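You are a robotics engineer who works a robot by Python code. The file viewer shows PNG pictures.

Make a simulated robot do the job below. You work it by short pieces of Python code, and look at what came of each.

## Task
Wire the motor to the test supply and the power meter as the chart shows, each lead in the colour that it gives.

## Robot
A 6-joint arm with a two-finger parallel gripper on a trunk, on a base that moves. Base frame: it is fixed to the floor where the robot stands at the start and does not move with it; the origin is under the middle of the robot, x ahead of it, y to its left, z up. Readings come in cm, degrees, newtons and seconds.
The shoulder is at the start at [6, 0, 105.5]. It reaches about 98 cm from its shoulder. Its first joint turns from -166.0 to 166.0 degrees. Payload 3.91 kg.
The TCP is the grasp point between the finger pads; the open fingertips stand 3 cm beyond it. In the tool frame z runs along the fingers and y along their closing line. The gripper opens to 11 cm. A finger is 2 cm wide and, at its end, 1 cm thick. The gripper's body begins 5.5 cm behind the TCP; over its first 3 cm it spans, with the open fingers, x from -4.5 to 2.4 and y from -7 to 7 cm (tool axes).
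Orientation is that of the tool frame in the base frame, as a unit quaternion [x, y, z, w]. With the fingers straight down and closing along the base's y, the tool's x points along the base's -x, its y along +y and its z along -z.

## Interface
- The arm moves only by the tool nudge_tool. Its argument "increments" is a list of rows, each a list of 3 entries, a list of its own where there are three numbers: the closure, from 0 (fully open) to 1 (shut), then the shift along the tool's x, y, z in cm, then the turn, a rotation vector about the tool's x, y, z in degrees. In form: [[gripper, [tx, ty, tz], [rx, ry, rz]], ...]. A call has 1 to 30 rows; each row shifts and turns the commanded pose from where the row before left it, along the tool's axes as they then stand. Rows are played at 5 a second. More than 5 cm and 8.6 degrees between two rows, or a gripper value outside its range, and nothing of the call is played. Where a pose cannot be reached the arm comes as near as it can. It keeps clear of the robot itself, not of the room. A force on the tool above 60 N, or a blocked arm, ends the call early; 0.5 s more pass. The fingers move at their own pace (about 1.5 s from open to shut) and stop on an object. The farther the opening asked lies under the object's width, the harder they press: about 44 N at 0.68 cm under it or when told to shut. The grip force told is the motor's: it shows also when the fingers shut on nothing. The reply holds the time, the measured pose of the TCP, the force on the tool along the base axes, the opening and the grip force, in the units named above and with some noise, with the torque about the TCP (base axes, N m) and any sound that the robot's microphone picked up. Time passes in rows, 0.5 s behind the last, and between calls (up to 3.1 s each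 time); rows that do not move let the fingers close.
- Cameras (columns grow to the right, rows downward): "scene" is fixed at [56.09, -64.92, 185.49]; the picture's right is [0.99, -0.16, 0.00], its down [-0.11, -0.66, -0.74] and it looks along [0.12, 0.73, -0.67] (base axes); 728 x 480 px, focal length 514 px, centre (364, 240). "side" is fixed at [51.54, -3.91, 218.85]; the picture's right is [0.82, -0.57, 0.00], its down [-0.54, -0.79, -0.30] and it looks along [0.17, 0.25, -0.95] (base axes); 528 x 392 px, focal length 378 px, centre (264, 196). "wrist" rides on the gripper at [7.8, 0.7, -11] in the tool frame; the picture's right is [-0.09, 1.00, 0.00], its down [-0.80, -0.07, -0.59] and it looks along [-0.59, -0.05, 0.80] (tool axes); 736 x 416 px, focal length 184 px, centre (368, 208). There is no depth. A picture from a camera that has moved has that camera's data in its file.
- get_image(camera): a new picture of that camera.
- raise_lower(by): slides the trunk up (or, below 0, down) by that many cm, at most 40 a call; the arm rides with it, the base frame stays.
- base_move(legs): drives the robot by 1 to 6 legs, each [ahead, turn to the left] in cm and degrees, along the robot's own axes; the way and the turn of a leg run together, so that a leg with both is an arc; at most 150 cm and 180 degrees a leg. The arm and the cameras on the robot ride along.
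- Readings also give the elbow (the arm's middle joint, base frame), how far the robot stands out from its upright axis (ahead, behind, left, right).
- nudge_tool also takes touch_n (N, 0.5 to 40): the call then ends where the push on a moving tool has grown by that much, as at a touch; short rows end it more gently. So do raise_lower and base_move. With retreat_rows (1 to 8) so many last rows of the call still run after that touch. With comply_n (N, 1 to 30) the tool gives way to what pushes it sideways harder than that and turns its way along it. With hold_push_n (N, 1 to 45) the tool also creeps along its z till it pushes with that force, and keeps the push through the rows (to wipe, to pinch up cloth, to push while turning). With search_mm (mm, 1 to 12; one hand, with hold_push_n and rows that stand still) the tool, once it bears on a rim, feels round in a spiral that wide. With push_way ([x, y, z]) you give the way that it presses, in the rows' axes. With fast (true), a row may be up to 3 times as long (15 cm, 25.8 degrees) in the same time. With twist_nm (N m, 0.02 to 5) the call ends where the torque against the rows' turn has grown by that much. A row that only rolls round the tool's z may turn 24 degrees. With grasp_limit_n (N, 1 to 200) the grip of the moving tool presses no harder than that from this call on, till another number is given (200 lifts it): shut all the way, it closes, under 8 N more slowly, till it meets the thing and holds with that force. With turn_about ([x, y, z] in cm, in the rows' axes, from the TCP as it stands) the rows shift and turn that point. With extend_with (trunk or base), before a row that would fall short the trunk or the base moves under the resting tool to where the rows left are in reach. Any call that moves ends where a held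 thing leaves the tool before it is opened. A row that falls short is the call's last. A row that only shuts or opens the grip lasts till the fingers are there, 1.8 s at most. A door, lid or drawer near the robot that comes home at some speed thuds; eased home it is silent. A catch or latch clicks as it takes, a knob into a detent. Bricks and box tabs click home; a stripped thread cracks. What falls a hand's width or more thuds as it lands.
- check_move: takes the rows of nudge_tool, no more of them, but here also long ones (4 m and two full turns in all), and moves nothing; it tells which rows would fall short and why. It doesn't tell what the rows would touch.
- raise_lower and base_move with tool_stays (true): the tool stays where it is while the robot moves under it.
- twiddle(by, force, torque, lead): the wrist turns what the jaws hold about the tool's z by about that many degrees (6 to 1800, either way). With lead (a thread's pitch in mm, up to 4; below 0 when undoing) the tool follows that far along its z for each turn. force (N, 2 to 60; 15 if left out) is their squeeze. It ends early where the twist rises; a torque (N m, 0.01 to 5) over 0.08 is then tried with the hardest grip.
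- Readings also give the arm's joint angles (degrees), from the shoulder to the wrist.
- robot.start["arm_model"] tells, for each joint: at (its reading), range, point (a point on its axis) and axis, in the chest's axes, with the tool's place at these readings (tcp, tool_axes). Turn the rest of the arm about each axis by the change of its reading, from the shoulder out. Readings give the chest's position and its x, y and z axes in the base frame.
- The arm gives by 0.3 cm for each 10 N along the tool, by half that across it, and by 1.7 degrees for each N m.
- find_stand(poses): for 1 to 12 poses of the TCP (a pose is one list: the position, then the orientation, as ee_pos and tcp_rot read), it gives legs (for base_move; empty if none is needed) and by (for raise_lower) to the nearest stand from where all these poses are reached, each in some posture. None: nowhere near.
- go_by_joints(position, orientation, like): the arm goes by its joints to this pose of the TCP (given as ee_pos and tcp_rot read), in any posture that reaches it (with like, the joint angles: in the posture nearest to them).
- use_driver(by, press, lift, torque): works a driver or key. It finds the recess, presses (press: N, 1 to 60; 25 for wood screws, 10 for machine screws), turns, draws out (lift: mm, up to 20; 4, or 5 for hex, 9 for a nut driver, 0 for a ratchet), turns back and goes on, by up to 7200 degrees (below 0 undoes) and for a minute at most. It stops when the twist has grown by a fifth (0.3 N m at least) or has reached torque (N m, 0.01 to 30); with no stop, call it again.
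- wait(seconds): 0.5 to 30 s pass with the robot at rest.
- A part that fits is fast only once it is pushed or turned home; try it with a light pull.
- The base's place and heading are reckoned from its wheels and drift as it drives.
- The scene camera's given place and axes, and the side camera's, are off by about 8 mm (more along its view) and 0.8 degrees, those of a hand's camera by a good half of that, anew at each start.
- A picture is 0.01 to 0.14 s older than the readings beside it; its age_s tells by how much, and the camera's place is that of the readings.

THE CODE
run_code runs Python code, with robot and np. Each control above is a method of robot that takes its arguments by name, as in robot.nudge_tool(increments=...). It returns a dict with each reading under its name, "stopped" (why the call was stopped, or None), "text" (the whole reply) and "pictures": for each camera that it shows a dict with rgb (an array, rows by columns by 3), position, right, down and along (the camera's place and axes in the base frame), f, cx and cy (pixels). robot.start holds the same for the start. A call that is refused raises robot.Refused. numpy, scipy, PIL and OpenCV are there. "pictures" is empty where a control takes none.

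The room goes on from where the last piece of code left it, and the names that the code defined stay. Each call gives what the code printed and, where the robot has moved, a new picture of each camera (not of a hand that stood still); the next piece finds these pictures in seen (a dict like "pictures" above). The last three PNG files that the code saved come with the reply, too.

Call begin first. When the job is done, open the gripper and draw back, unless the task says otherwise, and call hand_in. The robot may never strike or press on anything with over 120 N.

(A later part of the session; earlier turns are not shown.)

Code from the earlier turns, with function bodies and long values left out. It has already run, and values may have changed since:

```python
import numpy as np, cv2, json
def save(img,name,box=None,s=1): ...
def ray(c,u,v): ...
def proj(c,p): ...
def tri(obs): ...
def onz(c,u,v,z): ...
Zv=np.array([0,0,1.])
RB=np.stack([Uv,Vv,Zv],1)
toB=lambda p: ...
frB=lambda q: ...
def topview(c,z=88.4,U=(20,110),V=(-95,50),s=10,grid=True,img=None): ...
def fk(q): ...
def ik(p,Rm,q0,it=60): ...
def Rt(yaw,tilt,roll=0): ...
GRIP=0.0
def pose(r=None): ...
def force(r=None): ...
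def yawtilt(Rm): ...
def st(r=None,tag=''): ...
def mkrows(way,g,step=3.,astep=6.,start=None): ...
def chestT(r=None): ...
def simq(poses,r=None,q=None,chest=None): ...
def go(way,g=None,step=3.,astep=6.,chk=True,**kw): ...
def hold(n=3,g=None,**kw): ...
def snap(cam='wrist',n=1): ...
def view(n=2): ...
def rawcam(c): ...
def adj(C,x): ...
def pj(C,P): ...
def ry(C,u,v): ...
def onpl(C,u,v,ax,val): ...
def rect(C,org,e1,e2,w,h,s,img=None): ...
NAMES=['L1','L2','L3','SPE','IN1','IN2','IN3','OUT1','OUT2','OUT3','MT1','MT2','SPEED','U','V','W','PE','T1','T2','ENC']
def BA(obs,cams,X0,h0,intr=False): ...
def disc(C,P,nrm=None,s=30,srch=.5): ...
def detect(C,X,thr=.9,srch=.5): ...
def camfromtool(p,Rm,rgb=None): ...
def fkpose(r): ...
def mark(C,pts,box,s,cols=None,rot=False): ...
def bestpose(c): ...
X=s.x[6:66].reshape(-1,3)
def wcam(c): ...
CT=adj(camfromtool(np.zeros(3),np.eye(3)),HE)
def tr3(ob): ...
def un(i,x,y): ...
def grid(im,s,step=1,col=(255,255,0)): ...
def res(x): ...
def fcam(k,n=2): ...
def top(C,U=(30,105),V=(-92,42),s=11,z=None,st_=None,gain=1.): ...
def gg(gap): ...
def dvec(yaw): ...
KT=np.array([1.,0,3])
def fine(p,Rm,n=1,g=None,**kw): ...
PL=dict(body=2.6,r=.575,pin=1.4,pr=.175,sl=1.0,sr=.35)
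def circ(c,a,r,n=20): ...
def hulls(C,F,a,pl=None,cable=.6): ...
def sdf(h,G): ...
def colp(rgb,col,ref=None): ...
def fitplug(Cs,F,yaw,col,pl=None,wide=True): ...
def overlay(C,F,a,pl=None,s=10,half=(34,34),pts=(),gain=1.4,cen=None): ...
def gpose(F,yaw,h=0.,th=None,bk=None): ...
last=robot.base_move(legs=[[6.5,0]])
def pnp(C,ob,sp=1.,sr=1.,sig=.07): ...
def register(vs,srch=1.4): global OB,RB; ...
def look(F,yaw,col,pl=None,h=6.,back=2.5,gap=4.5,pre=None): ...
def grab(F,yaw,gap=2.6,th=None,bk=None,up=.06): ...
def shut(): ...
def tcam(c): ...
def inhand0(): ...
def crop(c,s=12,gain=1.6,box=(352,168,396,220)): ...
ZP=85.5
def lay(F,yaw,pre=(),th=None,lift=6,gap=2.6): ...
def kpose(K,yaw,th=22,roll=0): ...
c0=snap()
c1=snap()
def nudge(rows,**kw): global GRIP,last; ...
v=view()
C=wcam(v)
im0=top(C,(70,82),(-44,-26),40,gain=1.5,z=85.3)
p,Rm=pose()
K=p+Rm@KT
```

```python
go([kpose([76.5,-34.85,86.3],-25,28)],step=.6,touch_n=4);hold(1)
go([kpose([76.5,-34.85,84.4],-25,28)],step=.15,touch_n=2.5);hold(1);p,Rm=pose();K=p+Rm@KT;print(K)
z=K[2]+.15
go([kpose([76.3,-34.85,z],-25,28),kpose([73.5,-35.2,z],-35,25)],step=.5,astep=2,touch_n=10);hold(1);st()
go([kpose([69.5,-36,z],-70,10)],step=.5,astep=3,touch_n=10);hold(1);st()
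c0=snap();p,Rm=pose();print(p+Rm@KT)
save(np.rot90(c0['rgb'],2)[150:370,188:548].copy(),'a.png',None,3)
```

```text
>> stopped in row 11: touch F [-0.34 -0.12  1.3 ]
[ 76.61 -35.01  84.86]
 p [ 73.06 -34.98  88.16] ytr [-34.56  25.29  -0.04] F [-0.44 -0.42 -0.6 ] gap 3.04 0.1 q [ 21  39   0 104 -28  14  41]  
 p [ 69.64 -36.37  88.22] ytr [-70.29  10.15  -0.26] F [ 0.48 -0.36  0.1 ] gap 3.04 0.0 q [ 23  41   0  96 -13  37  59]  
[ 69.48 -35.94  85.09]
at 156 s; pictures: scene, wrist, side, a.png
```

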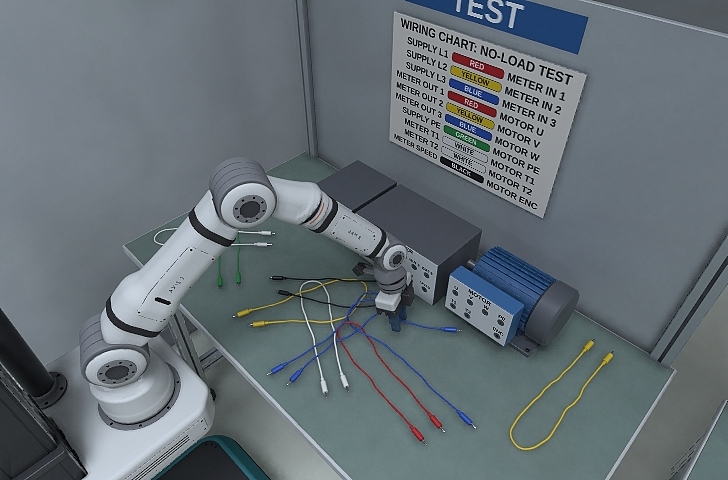

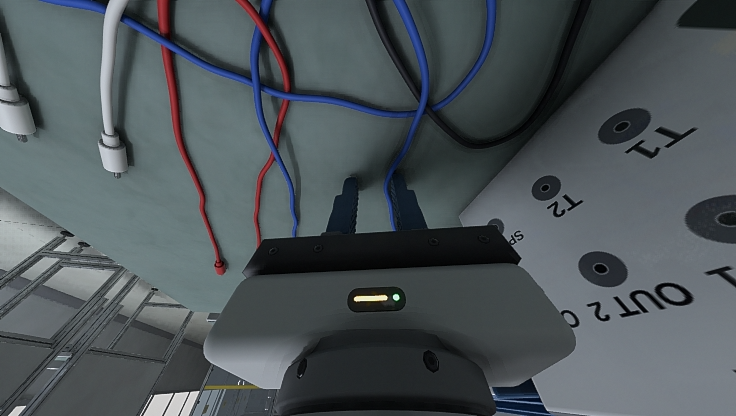

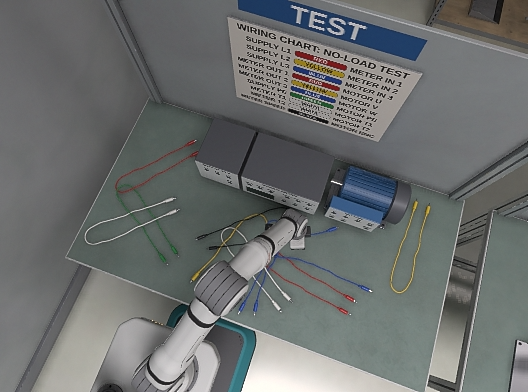

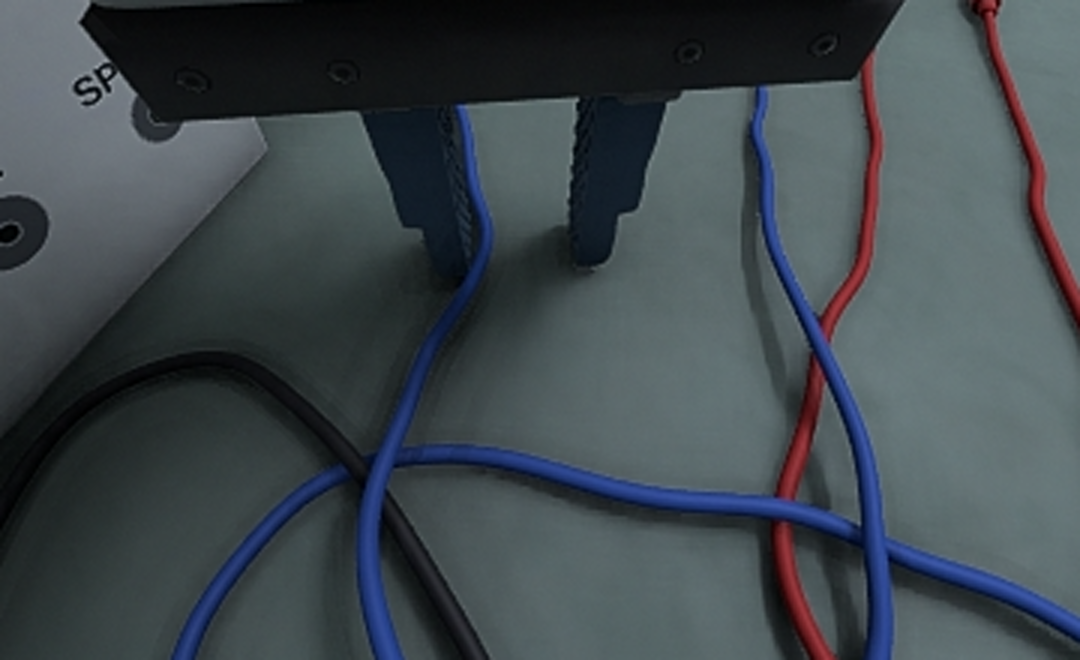

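```python
hold(1,gg(.1));hold(3);st()
go([kpose([68.5,-37,87.5],-80,10),kpose([65.5,-48,88],-98,10),kpose([65.5,-49,85.5],-98,10)],step=1,astep=3,touch_n=10);hold(2);st()
im0=top(fcam('scene'),(34,84),(-80,10),15)
hold(2,gg(2.5));hold(2);p,_=pose();go([(p+[0,0,8],None)]);go([([50,10,108],Rt(0,10))]);robot.wait(seconds=3)
save(np.vstack([im0,top(fcam('scene'),(34,84),(-80,10),15)]),'a.png')
```

```text
p [ 69.68 -36.37  88.21] ytr [-70.29  10.15  -0.26] F [-0.54 -0.23 -0.1 ] gap 0.27 43.6 q [ 23  41   0  96 -13  37  59]  
 p [ 65.41 -49.35  88.54] ytr [-97.87   9.66   0.15] F [-0.89  0.65 -0.6 ] gap 0.27 44.6 q [ 35  45   0  88 -13  44  73]
at 176 s; pictures: scene, wrist, side, a.png
```

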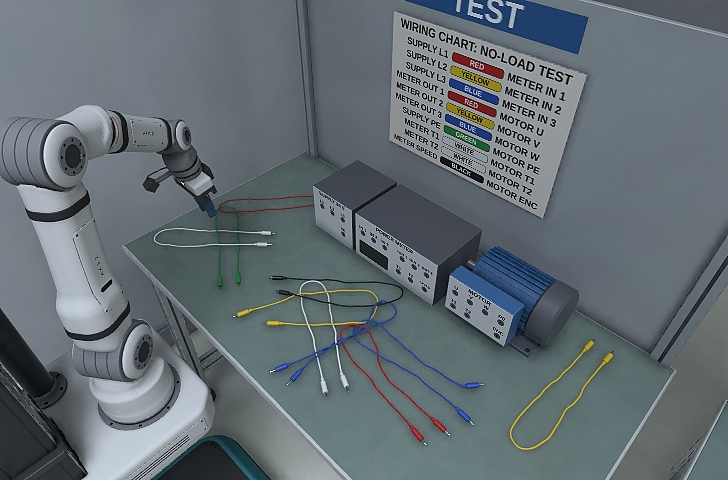

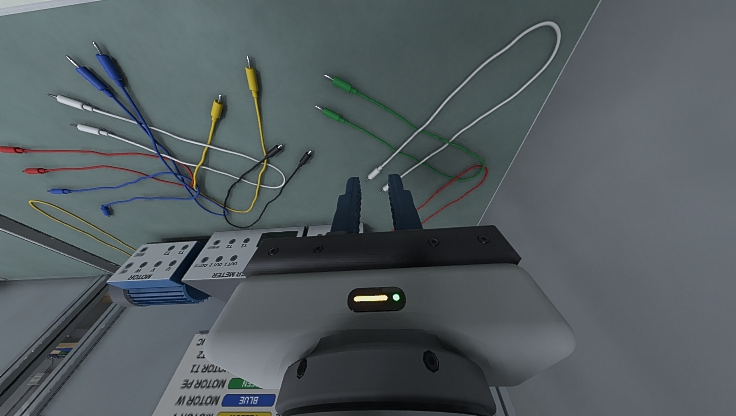

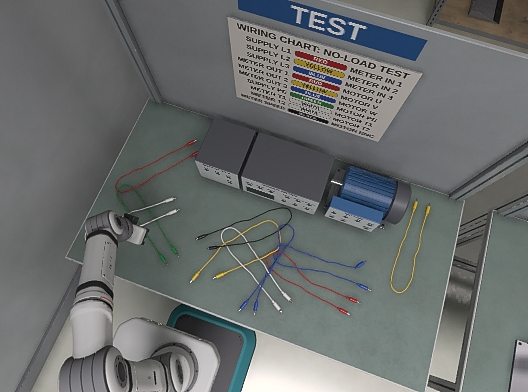

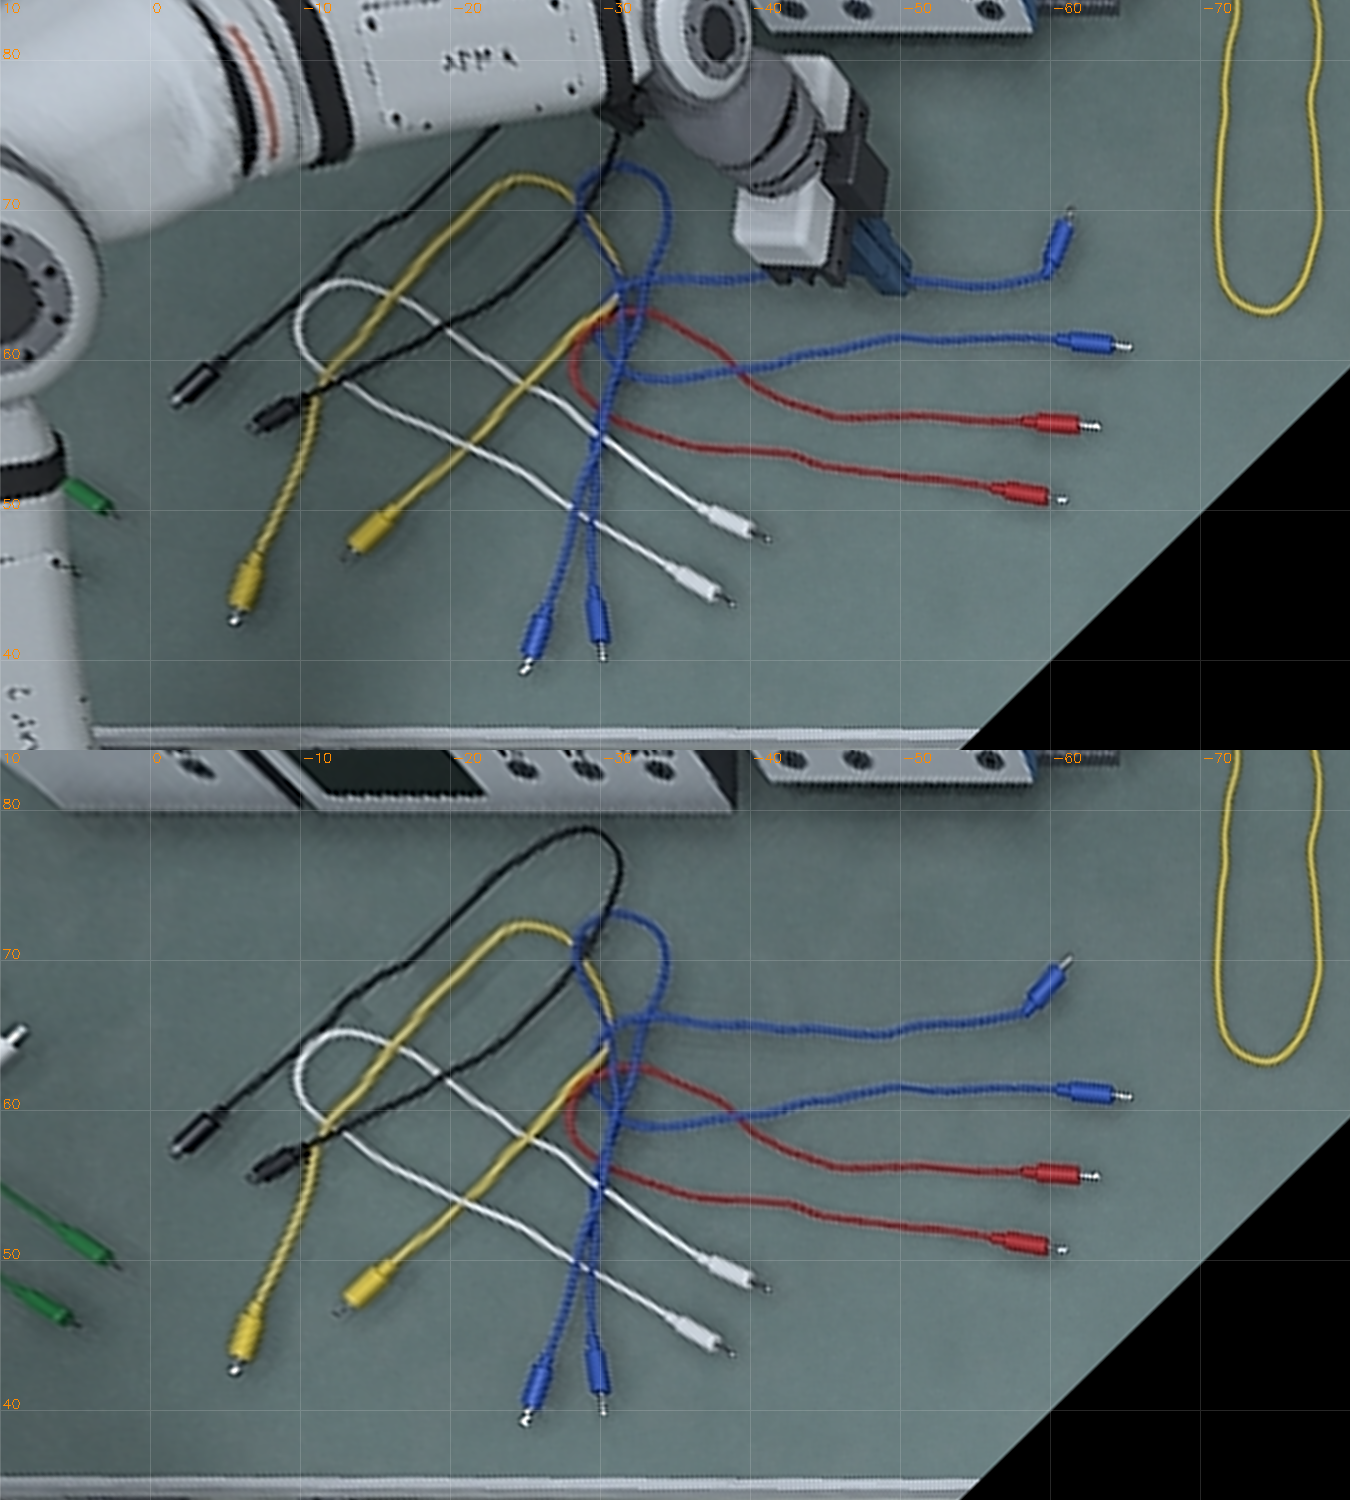

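```python
go([([52,-6,98],Rt(45,5))],gg(8));v1=view(3);C1=wcam(v1);st()
PLB=dict(PL,pin=1.1,pr=.275)
F,yaw,C=look([57.4,-2],135,'black',PLB,gap=6);st()
print(fitplug(C1,F,yaw,'black',PLB))
d=dvec(yaw);n=dvec(yaw+90)
save(np.hstack([overlay(C1,F,d,PLB,s=8,gain=2),overlay(C,F,d,PLB,s=8,gain=2),cv2.resize(grid(np.clip(rect(C1,F-d,-n,d,4,8,68)[0]*2.,0,255).astype(np.uint8),68),(272,544))]),'a.png')
```

```text
p [52.02 -6.19 98.08] ytr [45.33  5.12 -0.03] F [-0.68 -0.25  0.8 ] gap 7.98 0.1 q [ -6   8   0 133   5  36 -42]  
plug [57.31 -2.09 85.5 ] 130.8 0.471
 p [60.94 -5.37 94.13] ytr [134.58  22.1    0.03] F [ 0.48  0.14 -0.1 ] gap 5.99 0.0 q [   0   30    0  108   19   59 -146]  
(array([57.31, -2.04, 85.5 ]), np.float64(131.49528776575443), np.float64(0.4714699095391947))
at 184 s; pictures: scene, wrist, side, a.png
```

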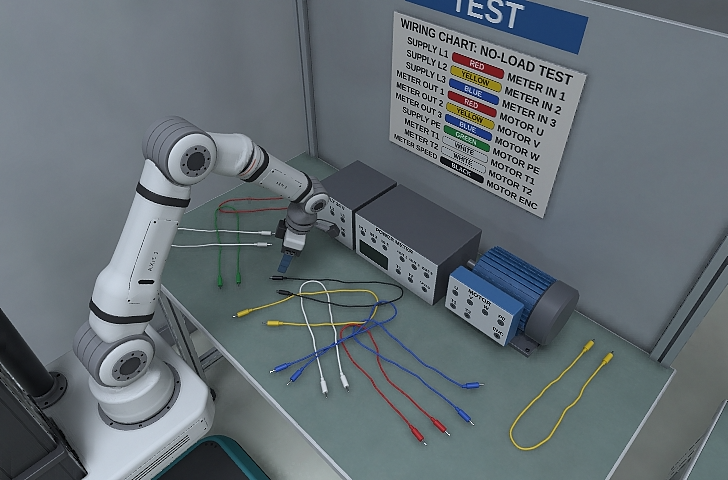

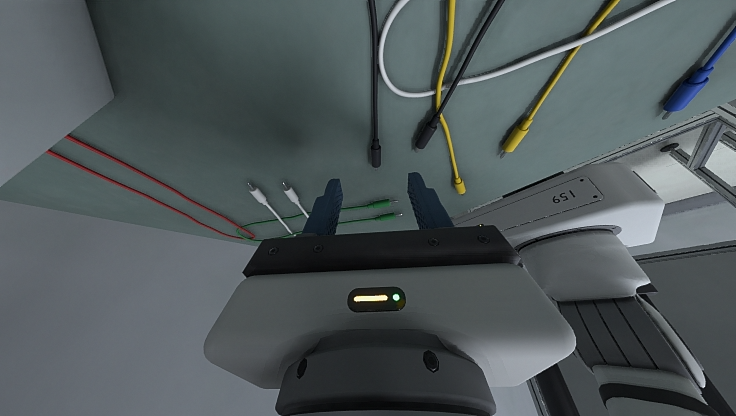

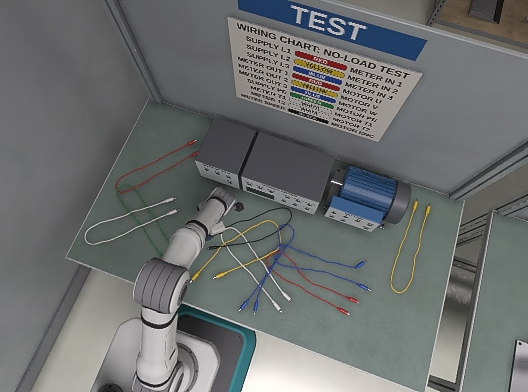

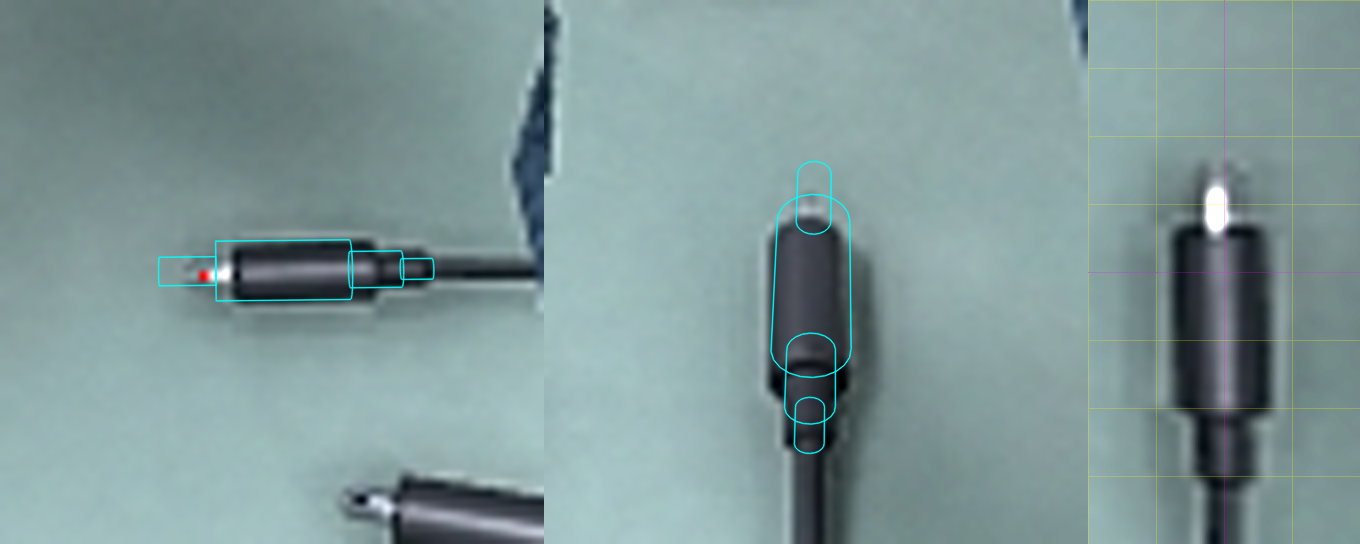

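```python
def colp(rgb,col,ref=None):
    f=rgb.astype(np.float32);r,g,b=f[...,0],f[...,1],f[...,2];s=r+g+b+15
    if col=='red':return np.clip(((r-(g+b)/2)/s+.02)/.36,0,1)
    if col=='green':return np.clip(((g-(r+b)/2)/s-.05)/.24,0,1)
    if col=='blue':return np.clip(((b-g)/s-.07)/.22,0,1)
    if col=='yellow':return np.clip((((r+g)/2-b)/s-.0)/.3,0,1)
    if col=='white':return np.clip((r/np.median(r)-1.1)/.55,0,1)
    if col=='black':
        m=np.median(g);return np.maximum(np.clip((.8-g/m)/.3,0,1),np.clip((r/g.clip(1)-.88)/.08,0,1)*(g<.95*m))
PLB=dict(body=2.7,r=.63,pin=.95,pr=.275,sl=1.0,sr=.37)
print(fitplug(C1,F,yaw,'black',PLB),fitplug(C,F,yaw,'black',PLB))
F,yaw,e=fitplug([C,C1],F,yaw,'black',PLB);print(F,yaw,e)
d=dvec(yaw)
save(np.hstack([overlay(C1,F,d,PLB,s=8,gain=2),overlay(C,F,d,PLB,s=8,gain=2)]),'a.png')
```

```text
(array([57.47, -2.42, 85.55]), np.float64(131.53662864240133), np.float64(0.14735322273193074)) (array([58.13, -2.91, 85.55]), np.float64(133.03103315523504), np.float64(0.32952522059227685))
[57.71 -2.63 85.55] 133.20660450808774 0.3119478695345535
at 184 s; pictures: a.png
```

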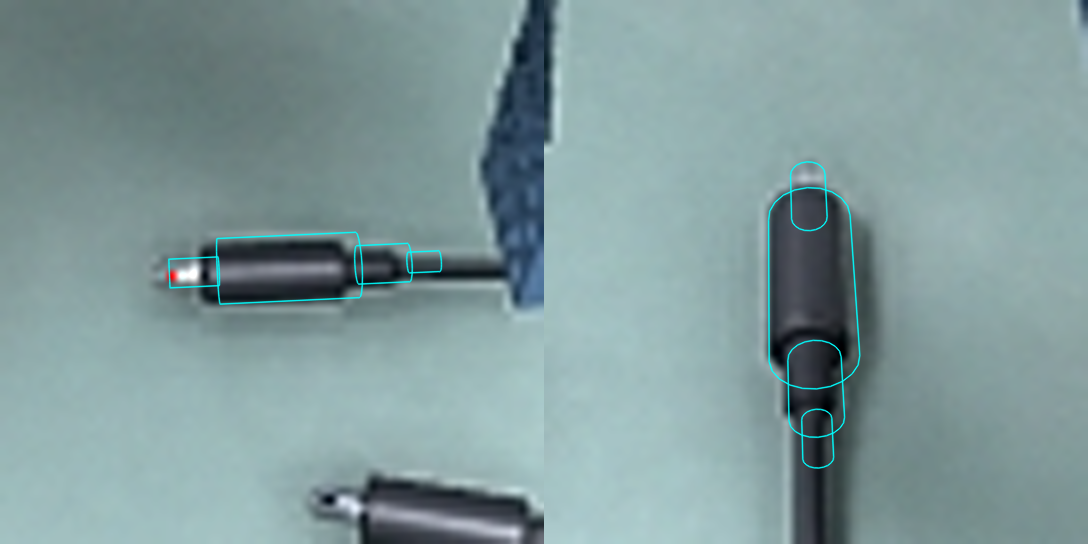

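```python
_colp=colp
def colp(rgb,col,ref=None):
    if col!='black':return _colp(rgb,col)
    f=rgb.astype(np.float32);r,g=f[...,0],f[...,1];m=np.median(g);q=np.median(r/g.clip(1))
    return np.maximum(np.clip((.36-g/m)/.1,0,1),np.clip((r/g.clip(1)-q-.04)/.08,0,1)*(g<.9*m))
print(fitplug(C1,F,yaw,'black',PLB),fitplug(C,F,yaw,'black',PLB))
F=np.array([57.47,-2.42,ZP]);yaw=131.5
def inhand0(F,pl=None):
    pl=pl or PL;p,Rm=pose();y,t,_=yawtilt(Rm);a=Rm.T@dvec(y);a[1]=0;up=Rm.T@Zv;up[1]=0;K=p+Rm@KT
    return KT+up*pl['r']+a*((F-K)@dvec(y)),a/np.linalg.norm(a)
K=grab(F,yaw,bk=2.4);HF,Ha=inhand0(F,PLB);shut()
p,Rm=pose();go([(p+[0,0,6],None)],step=1.5);hold(2);c1=snap(n=3)
save(overlay(tcam(c1),HF,Ha,PLB,half=(18,26),s=13,gain=2.2),'a.png');print(HF,Ha)
```

```text
(array([57.41, -2.41, 85.55]), np.float64(131.27234049121665), np.float64(0.285484983268852)) (array([57.74, -2.63, 85.55]), np.float64(131.73591404582598), np.float64(0.32908514710648445))
   >> stopped in row 12: touch F [-0.86 -0.49  0.9 ]
touch corner [59.17 -4.29 84.95] along -2.525567644025462 side -0.034056686857070174 F [-1.02 -0.37  0.9 ]
 p [59.35 -4.5  88.04] ytr [131.67  22.24   0.14] F [ 0.24 -0.18  0.7 ] gap 1.03 44.2 q [  -1   35    0  113   22   50 -147]  
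[-1.58  0.    3.37] [-0.93  0.    0.38]
at 193 s; pictures: scene, wrist, side, a.png
```

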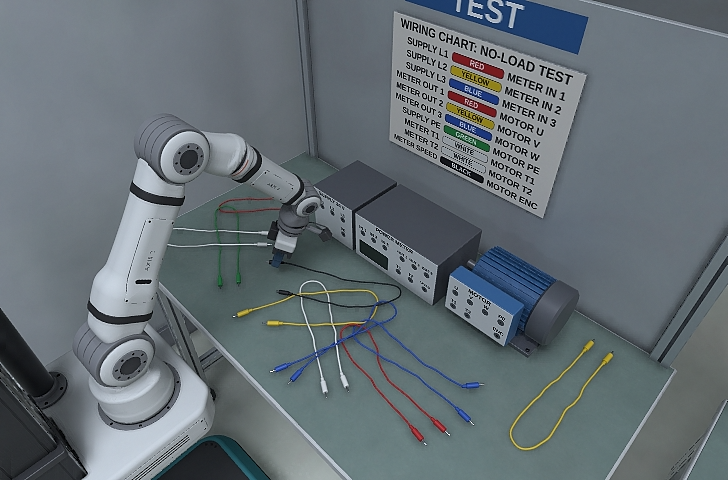

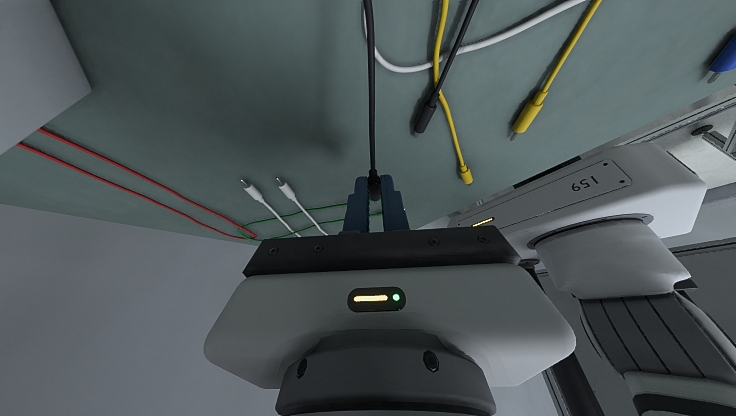

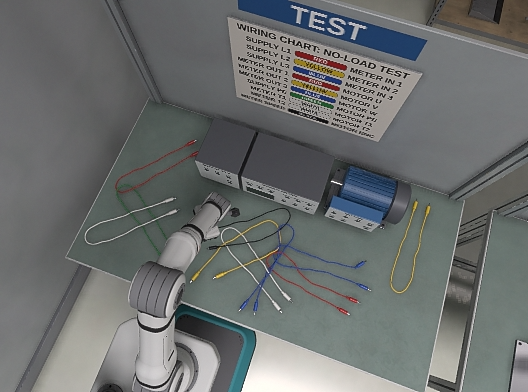

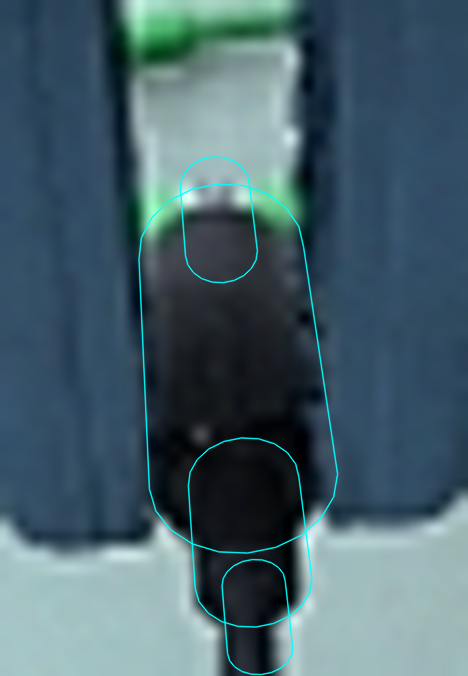

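```python
PLB=dict(PL,pin=.95,pr=.275);HP=PLB
HF,Ha=KT+np.array([-np.sin(np.radians(22.2)),0,-np.cos(np.radians(22.2))])*.58+Ha*2.45,Ha
SK=dict(zip(NAMES,X));PYAW=-.27
AX=dvec(PYAW)
def ipose(name,dist,off=(0,0)):
    "tool pose with the plug's front face dist cm from the socket"
    th=np.degrees(np.arctan2(Ha[2],-Ha[0]));Rm=Rt(PYAW,th)
    return SK[name]-AX*dist+np.array([0,off[0],off[1]])-Rm@HF,Rm
def truepose(v,srch=.5,thr=.9):
    C=wcam(v);ob=detect(C,X,thr=thr,srch=srch)
    if len(ob)<2:print('few sockets',len(ob));return bestpose(v)+(C,)
    C2,e=pnp(C,ob,.12,.12)
    ks=[o[0] for o in ob];er=np.linalg.norm(pj(C2,X[ks])-np.array([o[1] for o in ob]),axis=1)
    if er.max()>.35 and len(ob)>3:
        ob=[o for o,e_ in zip(ob,er) if e_<max(.35,np.sort(er)[2])];C2,e=pnp(C,ob,.12,.12)
    Rm=C2['R']@CT['R'].T;p=C2['o']-Rm@CT['o'];print('  pnp',len(ob),round(e,2),'shift',p-pose(v['r'])[0])
    return p,Rm,C2
def ierr(name,n=2):
    v=view(n);p,Rm,C=truepose(v);Fw=p+Rm@HF;a=Rm@Ha;tip=Fw+a*HP['pin'];e=tip-SK[name]
    print('  tip-socket',e,'face gap %.2f'%((SK[name]-Fw)@AX),'axis yaw %.1f pitch %.1f'%(np.degrees(np.arctan2(a[1],a[0]))-PYAW,np.degrees(np.arcsin(a[2]))),'F',force())
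    return e,p,Rm,C
def ishow(name,p,Rm,C,s=13,gain=1.7):
    return overlay(C,p+Rm@HF,Rm@Ha,HP,half=(18,26),s=s,gain=gain,pts=[SK[name]],cen=p+Rm@(HF+Ha*.2))
p,_=pose()
go([([60,-8,100],Rt(100,22)),([63,-16,101],Rt(40,22)),([66,-30,100],Rt(0,22)),([70,-48,98],Rt(0,22)),ipose('ENC',5,(0,1.5))],step=2,astep=5);st()
go([ipose('ENC',2.2)],step=1);st()
e,p,Rm,C=ierr('ENC');save(ishow('ENC',p,Rm,C),'a.png')
```

```text
p [ 72.2  -57.69  94.44] ytr [-0.35 22.75 -0.11] F [-0.14 -0.02  1.1 ] gap 1.03 43.8 q [ 44  50   0  70  22  45 -56]  
 p [ 74.95 -57.23  92.54] ytr [-0.34 21.73  0.1 ] F [0.82 0.27 0.3 ] gap 1.03 43.7 q [ 42  54   0  65  20  46 -52]  
  pnp 8 0.06 shift [ 0.11 -0.01 -0.02]
  tip-socket [-1.19  0.14 -0.24] face gap 2.14 axis yaw -0.2 pitch -0.4 F [ 0.22 -0.04  0.6 ]
at 204 s; pictures: scene, wrist, side, a.png
```

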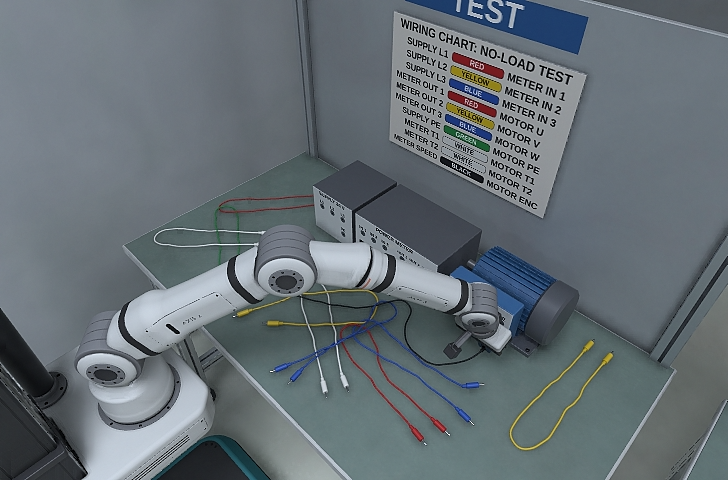

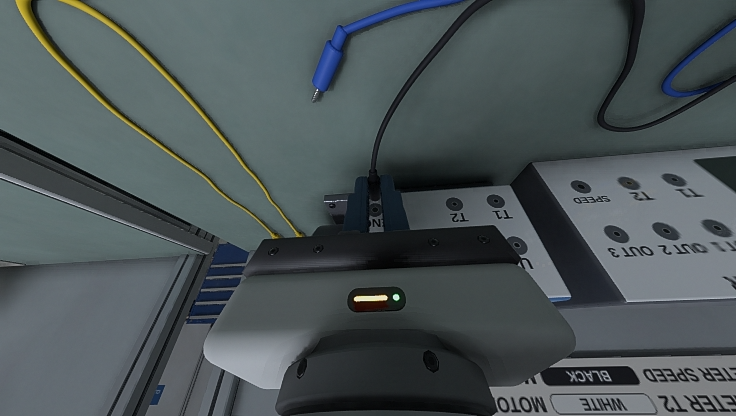

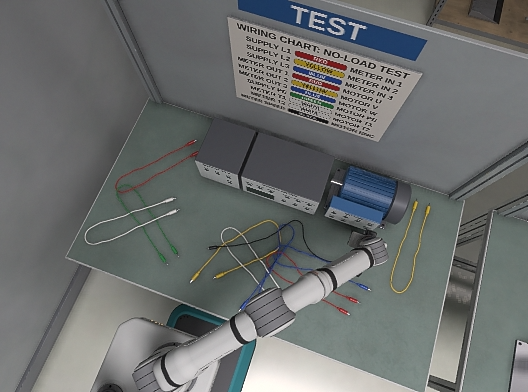

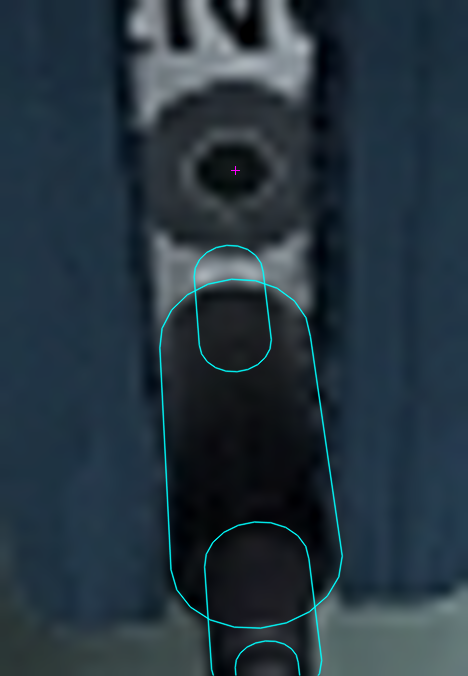

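```python
def dmove(d,step=.5,g=None,**kw):
    p,Rm=pose();return go([(p+np.array(d,float),Rm)],g,step=step,chk=False,**kw)
def align(name,gap=.35,tol=.035,bias=(0,0),n=4):
    for i in range(n):
        e,p,Rm,C=ierr(name);d=np.array([-gap,bias[0],bias[1]])-e
        if np.hypot(d[1],d[2])<tol and abs(d[0])<.2:break
        dmove(d)
    return e,p,Rm,C
e,p,Rm,C=align('ENC');im0=ishow('ENC',p,Rm,C)
r=dmove(AX*1.3,step=.08,touch_n=4)
e,p,Rm,C=ierr('ENC');save(np.hstack([im0,ishow('ENC',p,Rm,C)]),'a.png')
```

```text
pnp 8 0.05 shift [ 0.11 -0.01 -0.01]
  tip-socket [-1.19  0.14 -0.23] face gap 2.14 axis yaw -0.2 pitch -0.4 F [-0.2 -0.1 -0.3]
  pnp 8 0.05 shift [ 0.08 -0.03  0.01]
  tip-socket [-0.47 -0.03 -0.01] face gap 1.41 axis yaw -0.2 pitch -0.4 F [ 0.09 -0.56  0.2 ]
   >> stopped in row 11: touch F [1.18 0.25 0.8 ]
  pnp 8 0.06 shift [ 0.01 -0.08  0.12]
  tip-socket [0.27 0.   0.02] face gap 0.68 axis yaw -0.2 pitch -0.3 F [ 0.74 -0.17  0.  ]
at 209 s; pictures: scene, wrist, side, a.png
```

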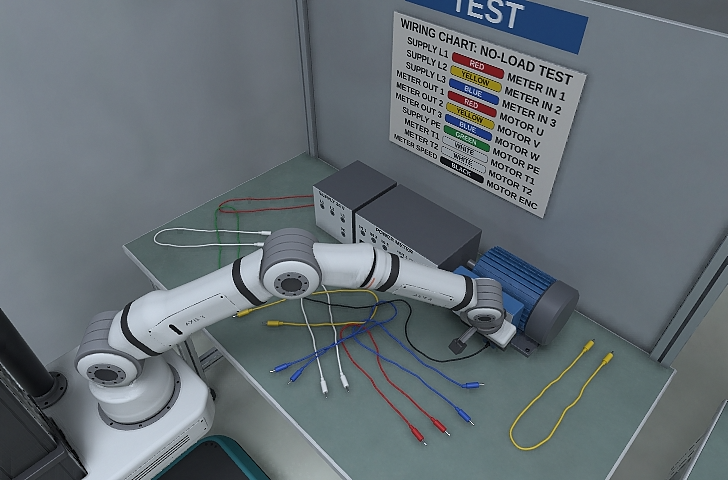

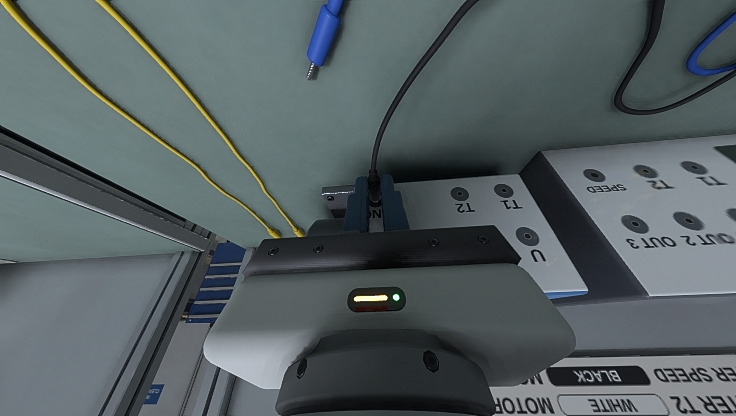

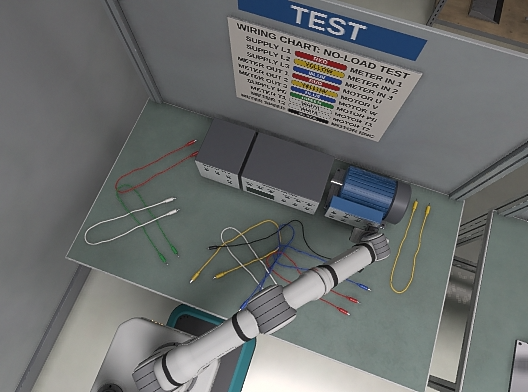

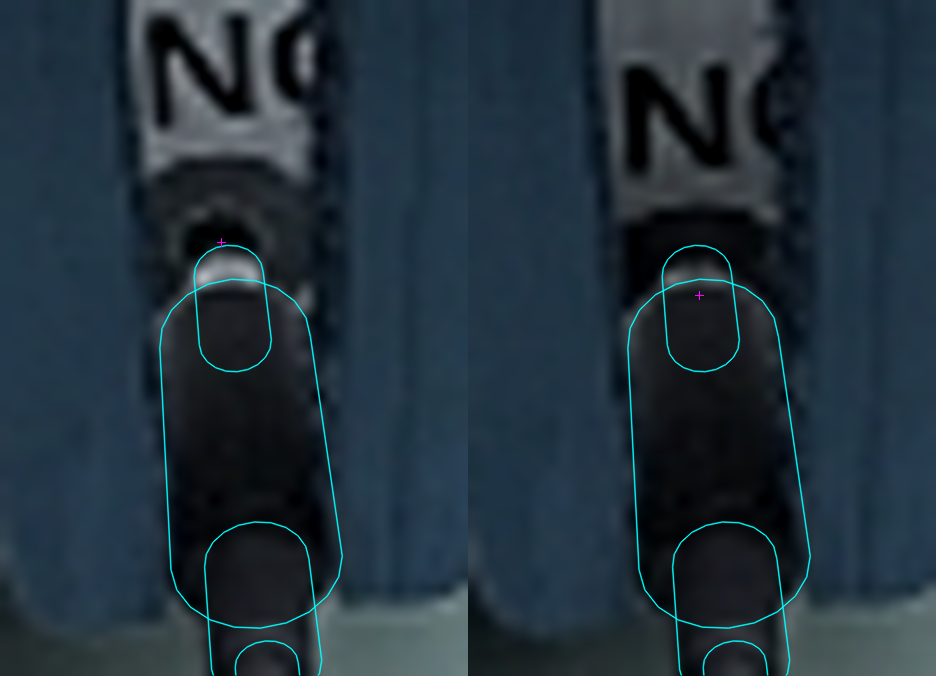

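```python
def mforce(r=None):
    r=r or last;return RB.T@np.array(r.get('mean force',r['contact_force']))
def stepin(d,n=3):
    p,Rm=pose();return nudge([[GRIP,[float(x) for x in Rm.T@np.array(d)],[0,0,0]]]+[[GRIP,[0,0,0],[0,0,0]]]*n)
for i in range(14):
    r=stepin(AX*.08);print(i,pose()[0],mforce(),RB.T@np.array(r['moment']))
    if np.linalg.norm(mforce())>20:break
e,p,Rm,C=ierr('ENC');save(ishow('ENC',p,Rm,C),'a.png')
```

```text
0 [ 76.53 -57.29  92.65] [-0.18  0.26  1.1 ] [ 0.03 -0.02  0.01]
1 [ 76.54 -57.29  92.66] [-2.34  1.62  0.69] [0.08 0.04 0.05]
2 [ 76.55 -57.29  92.67] [-3.64  1.1   0.82] [0.01 0.06 0.03]
3 [ 76.57 -57.3   92.68] [-5.2   2.1   0.43] [0.05 0.11 0.09]
4 [ 76.62 -57.36  92.71] [-7.27  2.37  0.4 ] [0.08 0.15 0.05]
5 [ 76.61 -57.35  92.71] [-6.94  1.04  0.17] [0.04 0.16 0.06]
6 [ 76.65 -57.36  92.73] [-7.85  2.16 -0.89] [0.05 0.22 0.07]
7 [ 76.76 -57.5   92.76] [-9.17  0.72 -0.96] [0.04 0.28 0.06]
8 [ 76.78 -57.49  92.75] [-9.12  0.84  0.33] [0.04 0.24 0.04]
9 [ 76.82 -57.49  92.76] [-10.53  -0.35   0.25] [-0.05  0.26 -0.01]
10 [ 76.86 -57.44  92.9 ] [-8.83 -1.09 -0.1 ] [-0.03  0.18 -0.06]
   >> heard: snap F [-7.53 -0.79  0.  ]
11 [ 77.07 -57.36  92.83] [-7.8  -0.78 -0.31] [-0.02  0.2  -0.04]
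12 [ 77.1  -57.37  92.84] [-7.88 -0.6  -1.12] [-0.03  0.27 -0.04]
13 [ 77.05 -57.36  92.76] [-9.52  0.2  -1.24] [-0.    0.26  0.03]
  pnp 8 0.05 shift [ 0.13 -0.03  0.05]
  tip-socket [ 0.87 -0.01  0.01] face gap 0.08 axis yaw -0.1 pitch -1.1 F [-10.63   0.74  -1.4 ]
at 222 s; pictures: scene, wrist, side, a.png
```

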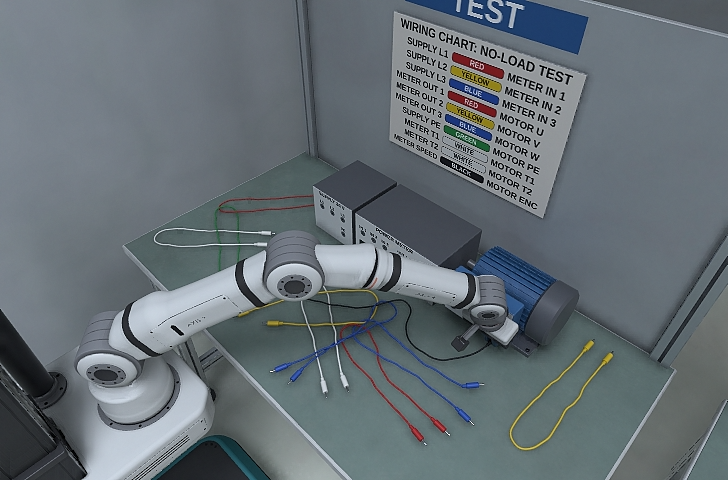

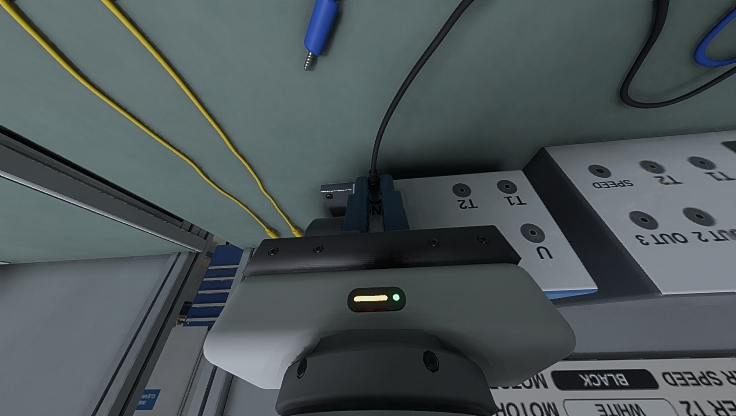

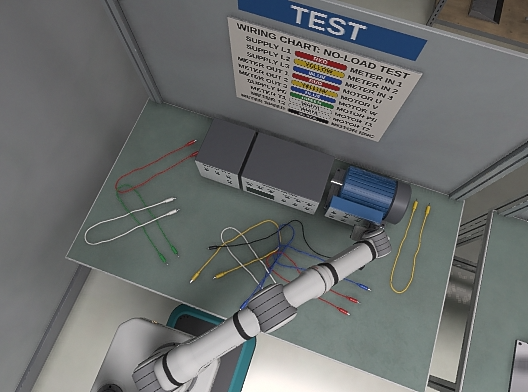

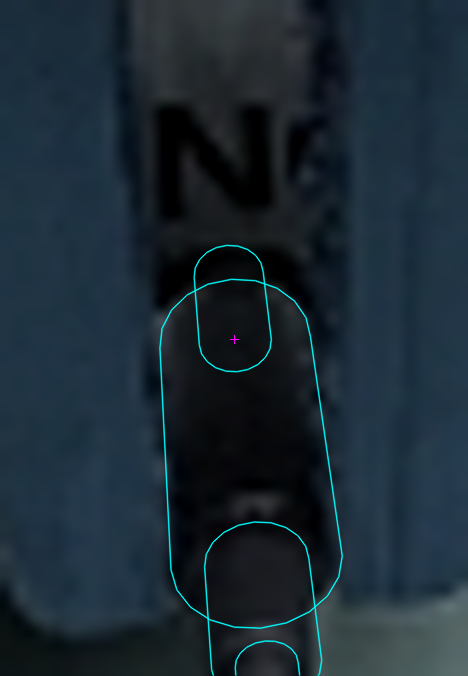

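```python
for i in range(6):
    r=stepin(AX*.08);print(i,pose()[0],mforce())
    if np.linalg.norm(mforce())>15:break
e,p,Rm,C=ierr('ENC')
for i in range(20):
    r=stepin(-AX*.12);print(i,pose()[0],mforce())
    if mforce()@AX>2.5:break
e,p,Rm,C=ierr('ENC')
```

```text
0 [ 77.06 -57.37  92.76] [-13.54   1.2    0.86]
1 [ 77.07 -57.36  92.77] [-13.81   1.15  -0.76]
2 [ 77.07 -57.36  92.77] [-15.57   0.21   0.22]
  pnp 8 0.05 shift [ 0.12 -0.02  0.06]
  tip-socket [ 0.88 -0.01  0.01] face gap 0.07 axis yaw -0.2 pitch -1.3 F [-16.8   -0.06   1.  ]
0 [ 77.06 -57.38  92.76] [-12.81   2.34   0.81]
1 [ 77.05 -57.38  92.75] [-10.6    1.32   1.37]
2 [ 77.05 -57.38  92.74] [-7.15  0.93  1.65]
3 [ 77.05 -57.38  92.74] [-6.04  1.91  0.23]
4 [ 77.03 -57.38  92.73] [-2.52  1.64 -0.31]
5 [ 77.03 -57.38  92.72] [1.4  1.76 0.53]
6 [ 77.02 -57.37  92.71] [3.06 0.43 0.54]
  pnp 8 0.05 shift [ 0.13 -0.02  0.05]
  tip-socket [ 0.88 -0.01  0.01] face gap 0.07 axis yaw -0.0 pitch -0.2 F [3.38 1.73 0.2 ]
at 232 s; pictures: scene, wrist, side
```

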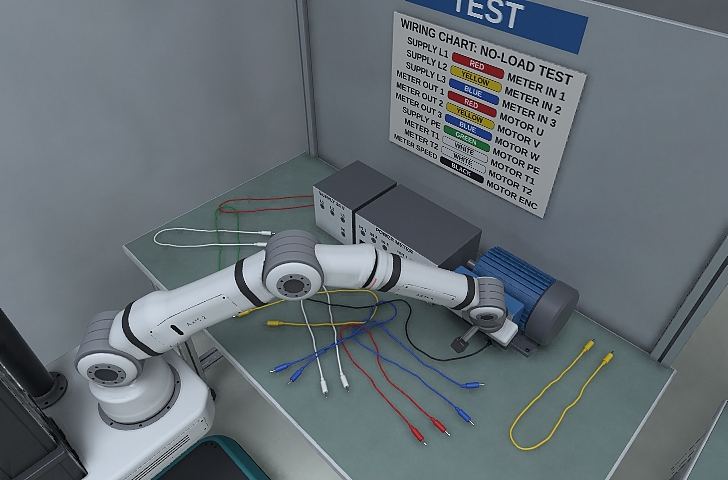

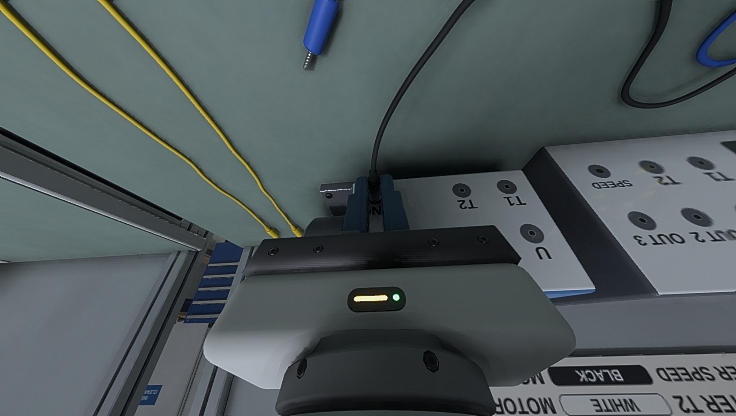

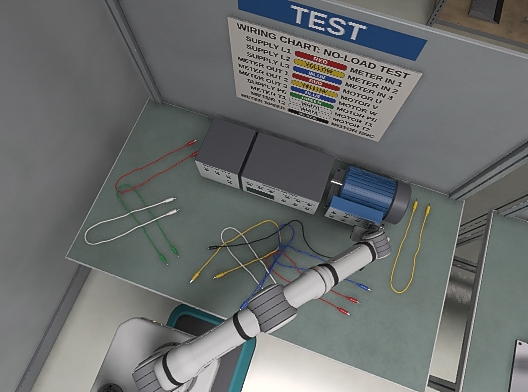

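```python
def release(gap=1.9,up=9):
    hold(2,gg(gap));hold(1);p,Rm=pose()
    go([(p-Rm[:,2]*2.5,None),(p-Rm[:,2]*2.5+[-1.5,0,up-2.3],None)],step=1,chk=False,touch_n=8)
def survey(name='b.png',U=(33,86),V=(-82,40),s=12,cam='side'):
    save(top(fcam(cam),U,V,s,gain=1.25),name)
stepin(AX*.2);print(mforce())
release();st()
go([([66,-50,101],Rt(10,22))],gg(7));v=view();save(np.rot90(v['rgb'],2).copy(),'a.png',(118,150,618,416),2.6)
go([([50,-30,108],Rt(0,10)),([42,22,110],Rt(30,5))]);survey(cam='scene',V=(-75,15),s=15)
```

```text
[-0.19  0.31  0.33]
 p [ 74.61 -57.17 101.72] ytr [-0.29 21.94  0.39] F [1.24 0.33 0.4 ] gap 1.91 0.0 q [ 42  48   0  61  18  56 -49]
at 246 s; pictures: scene, wrist, side, a.png, b.png
```

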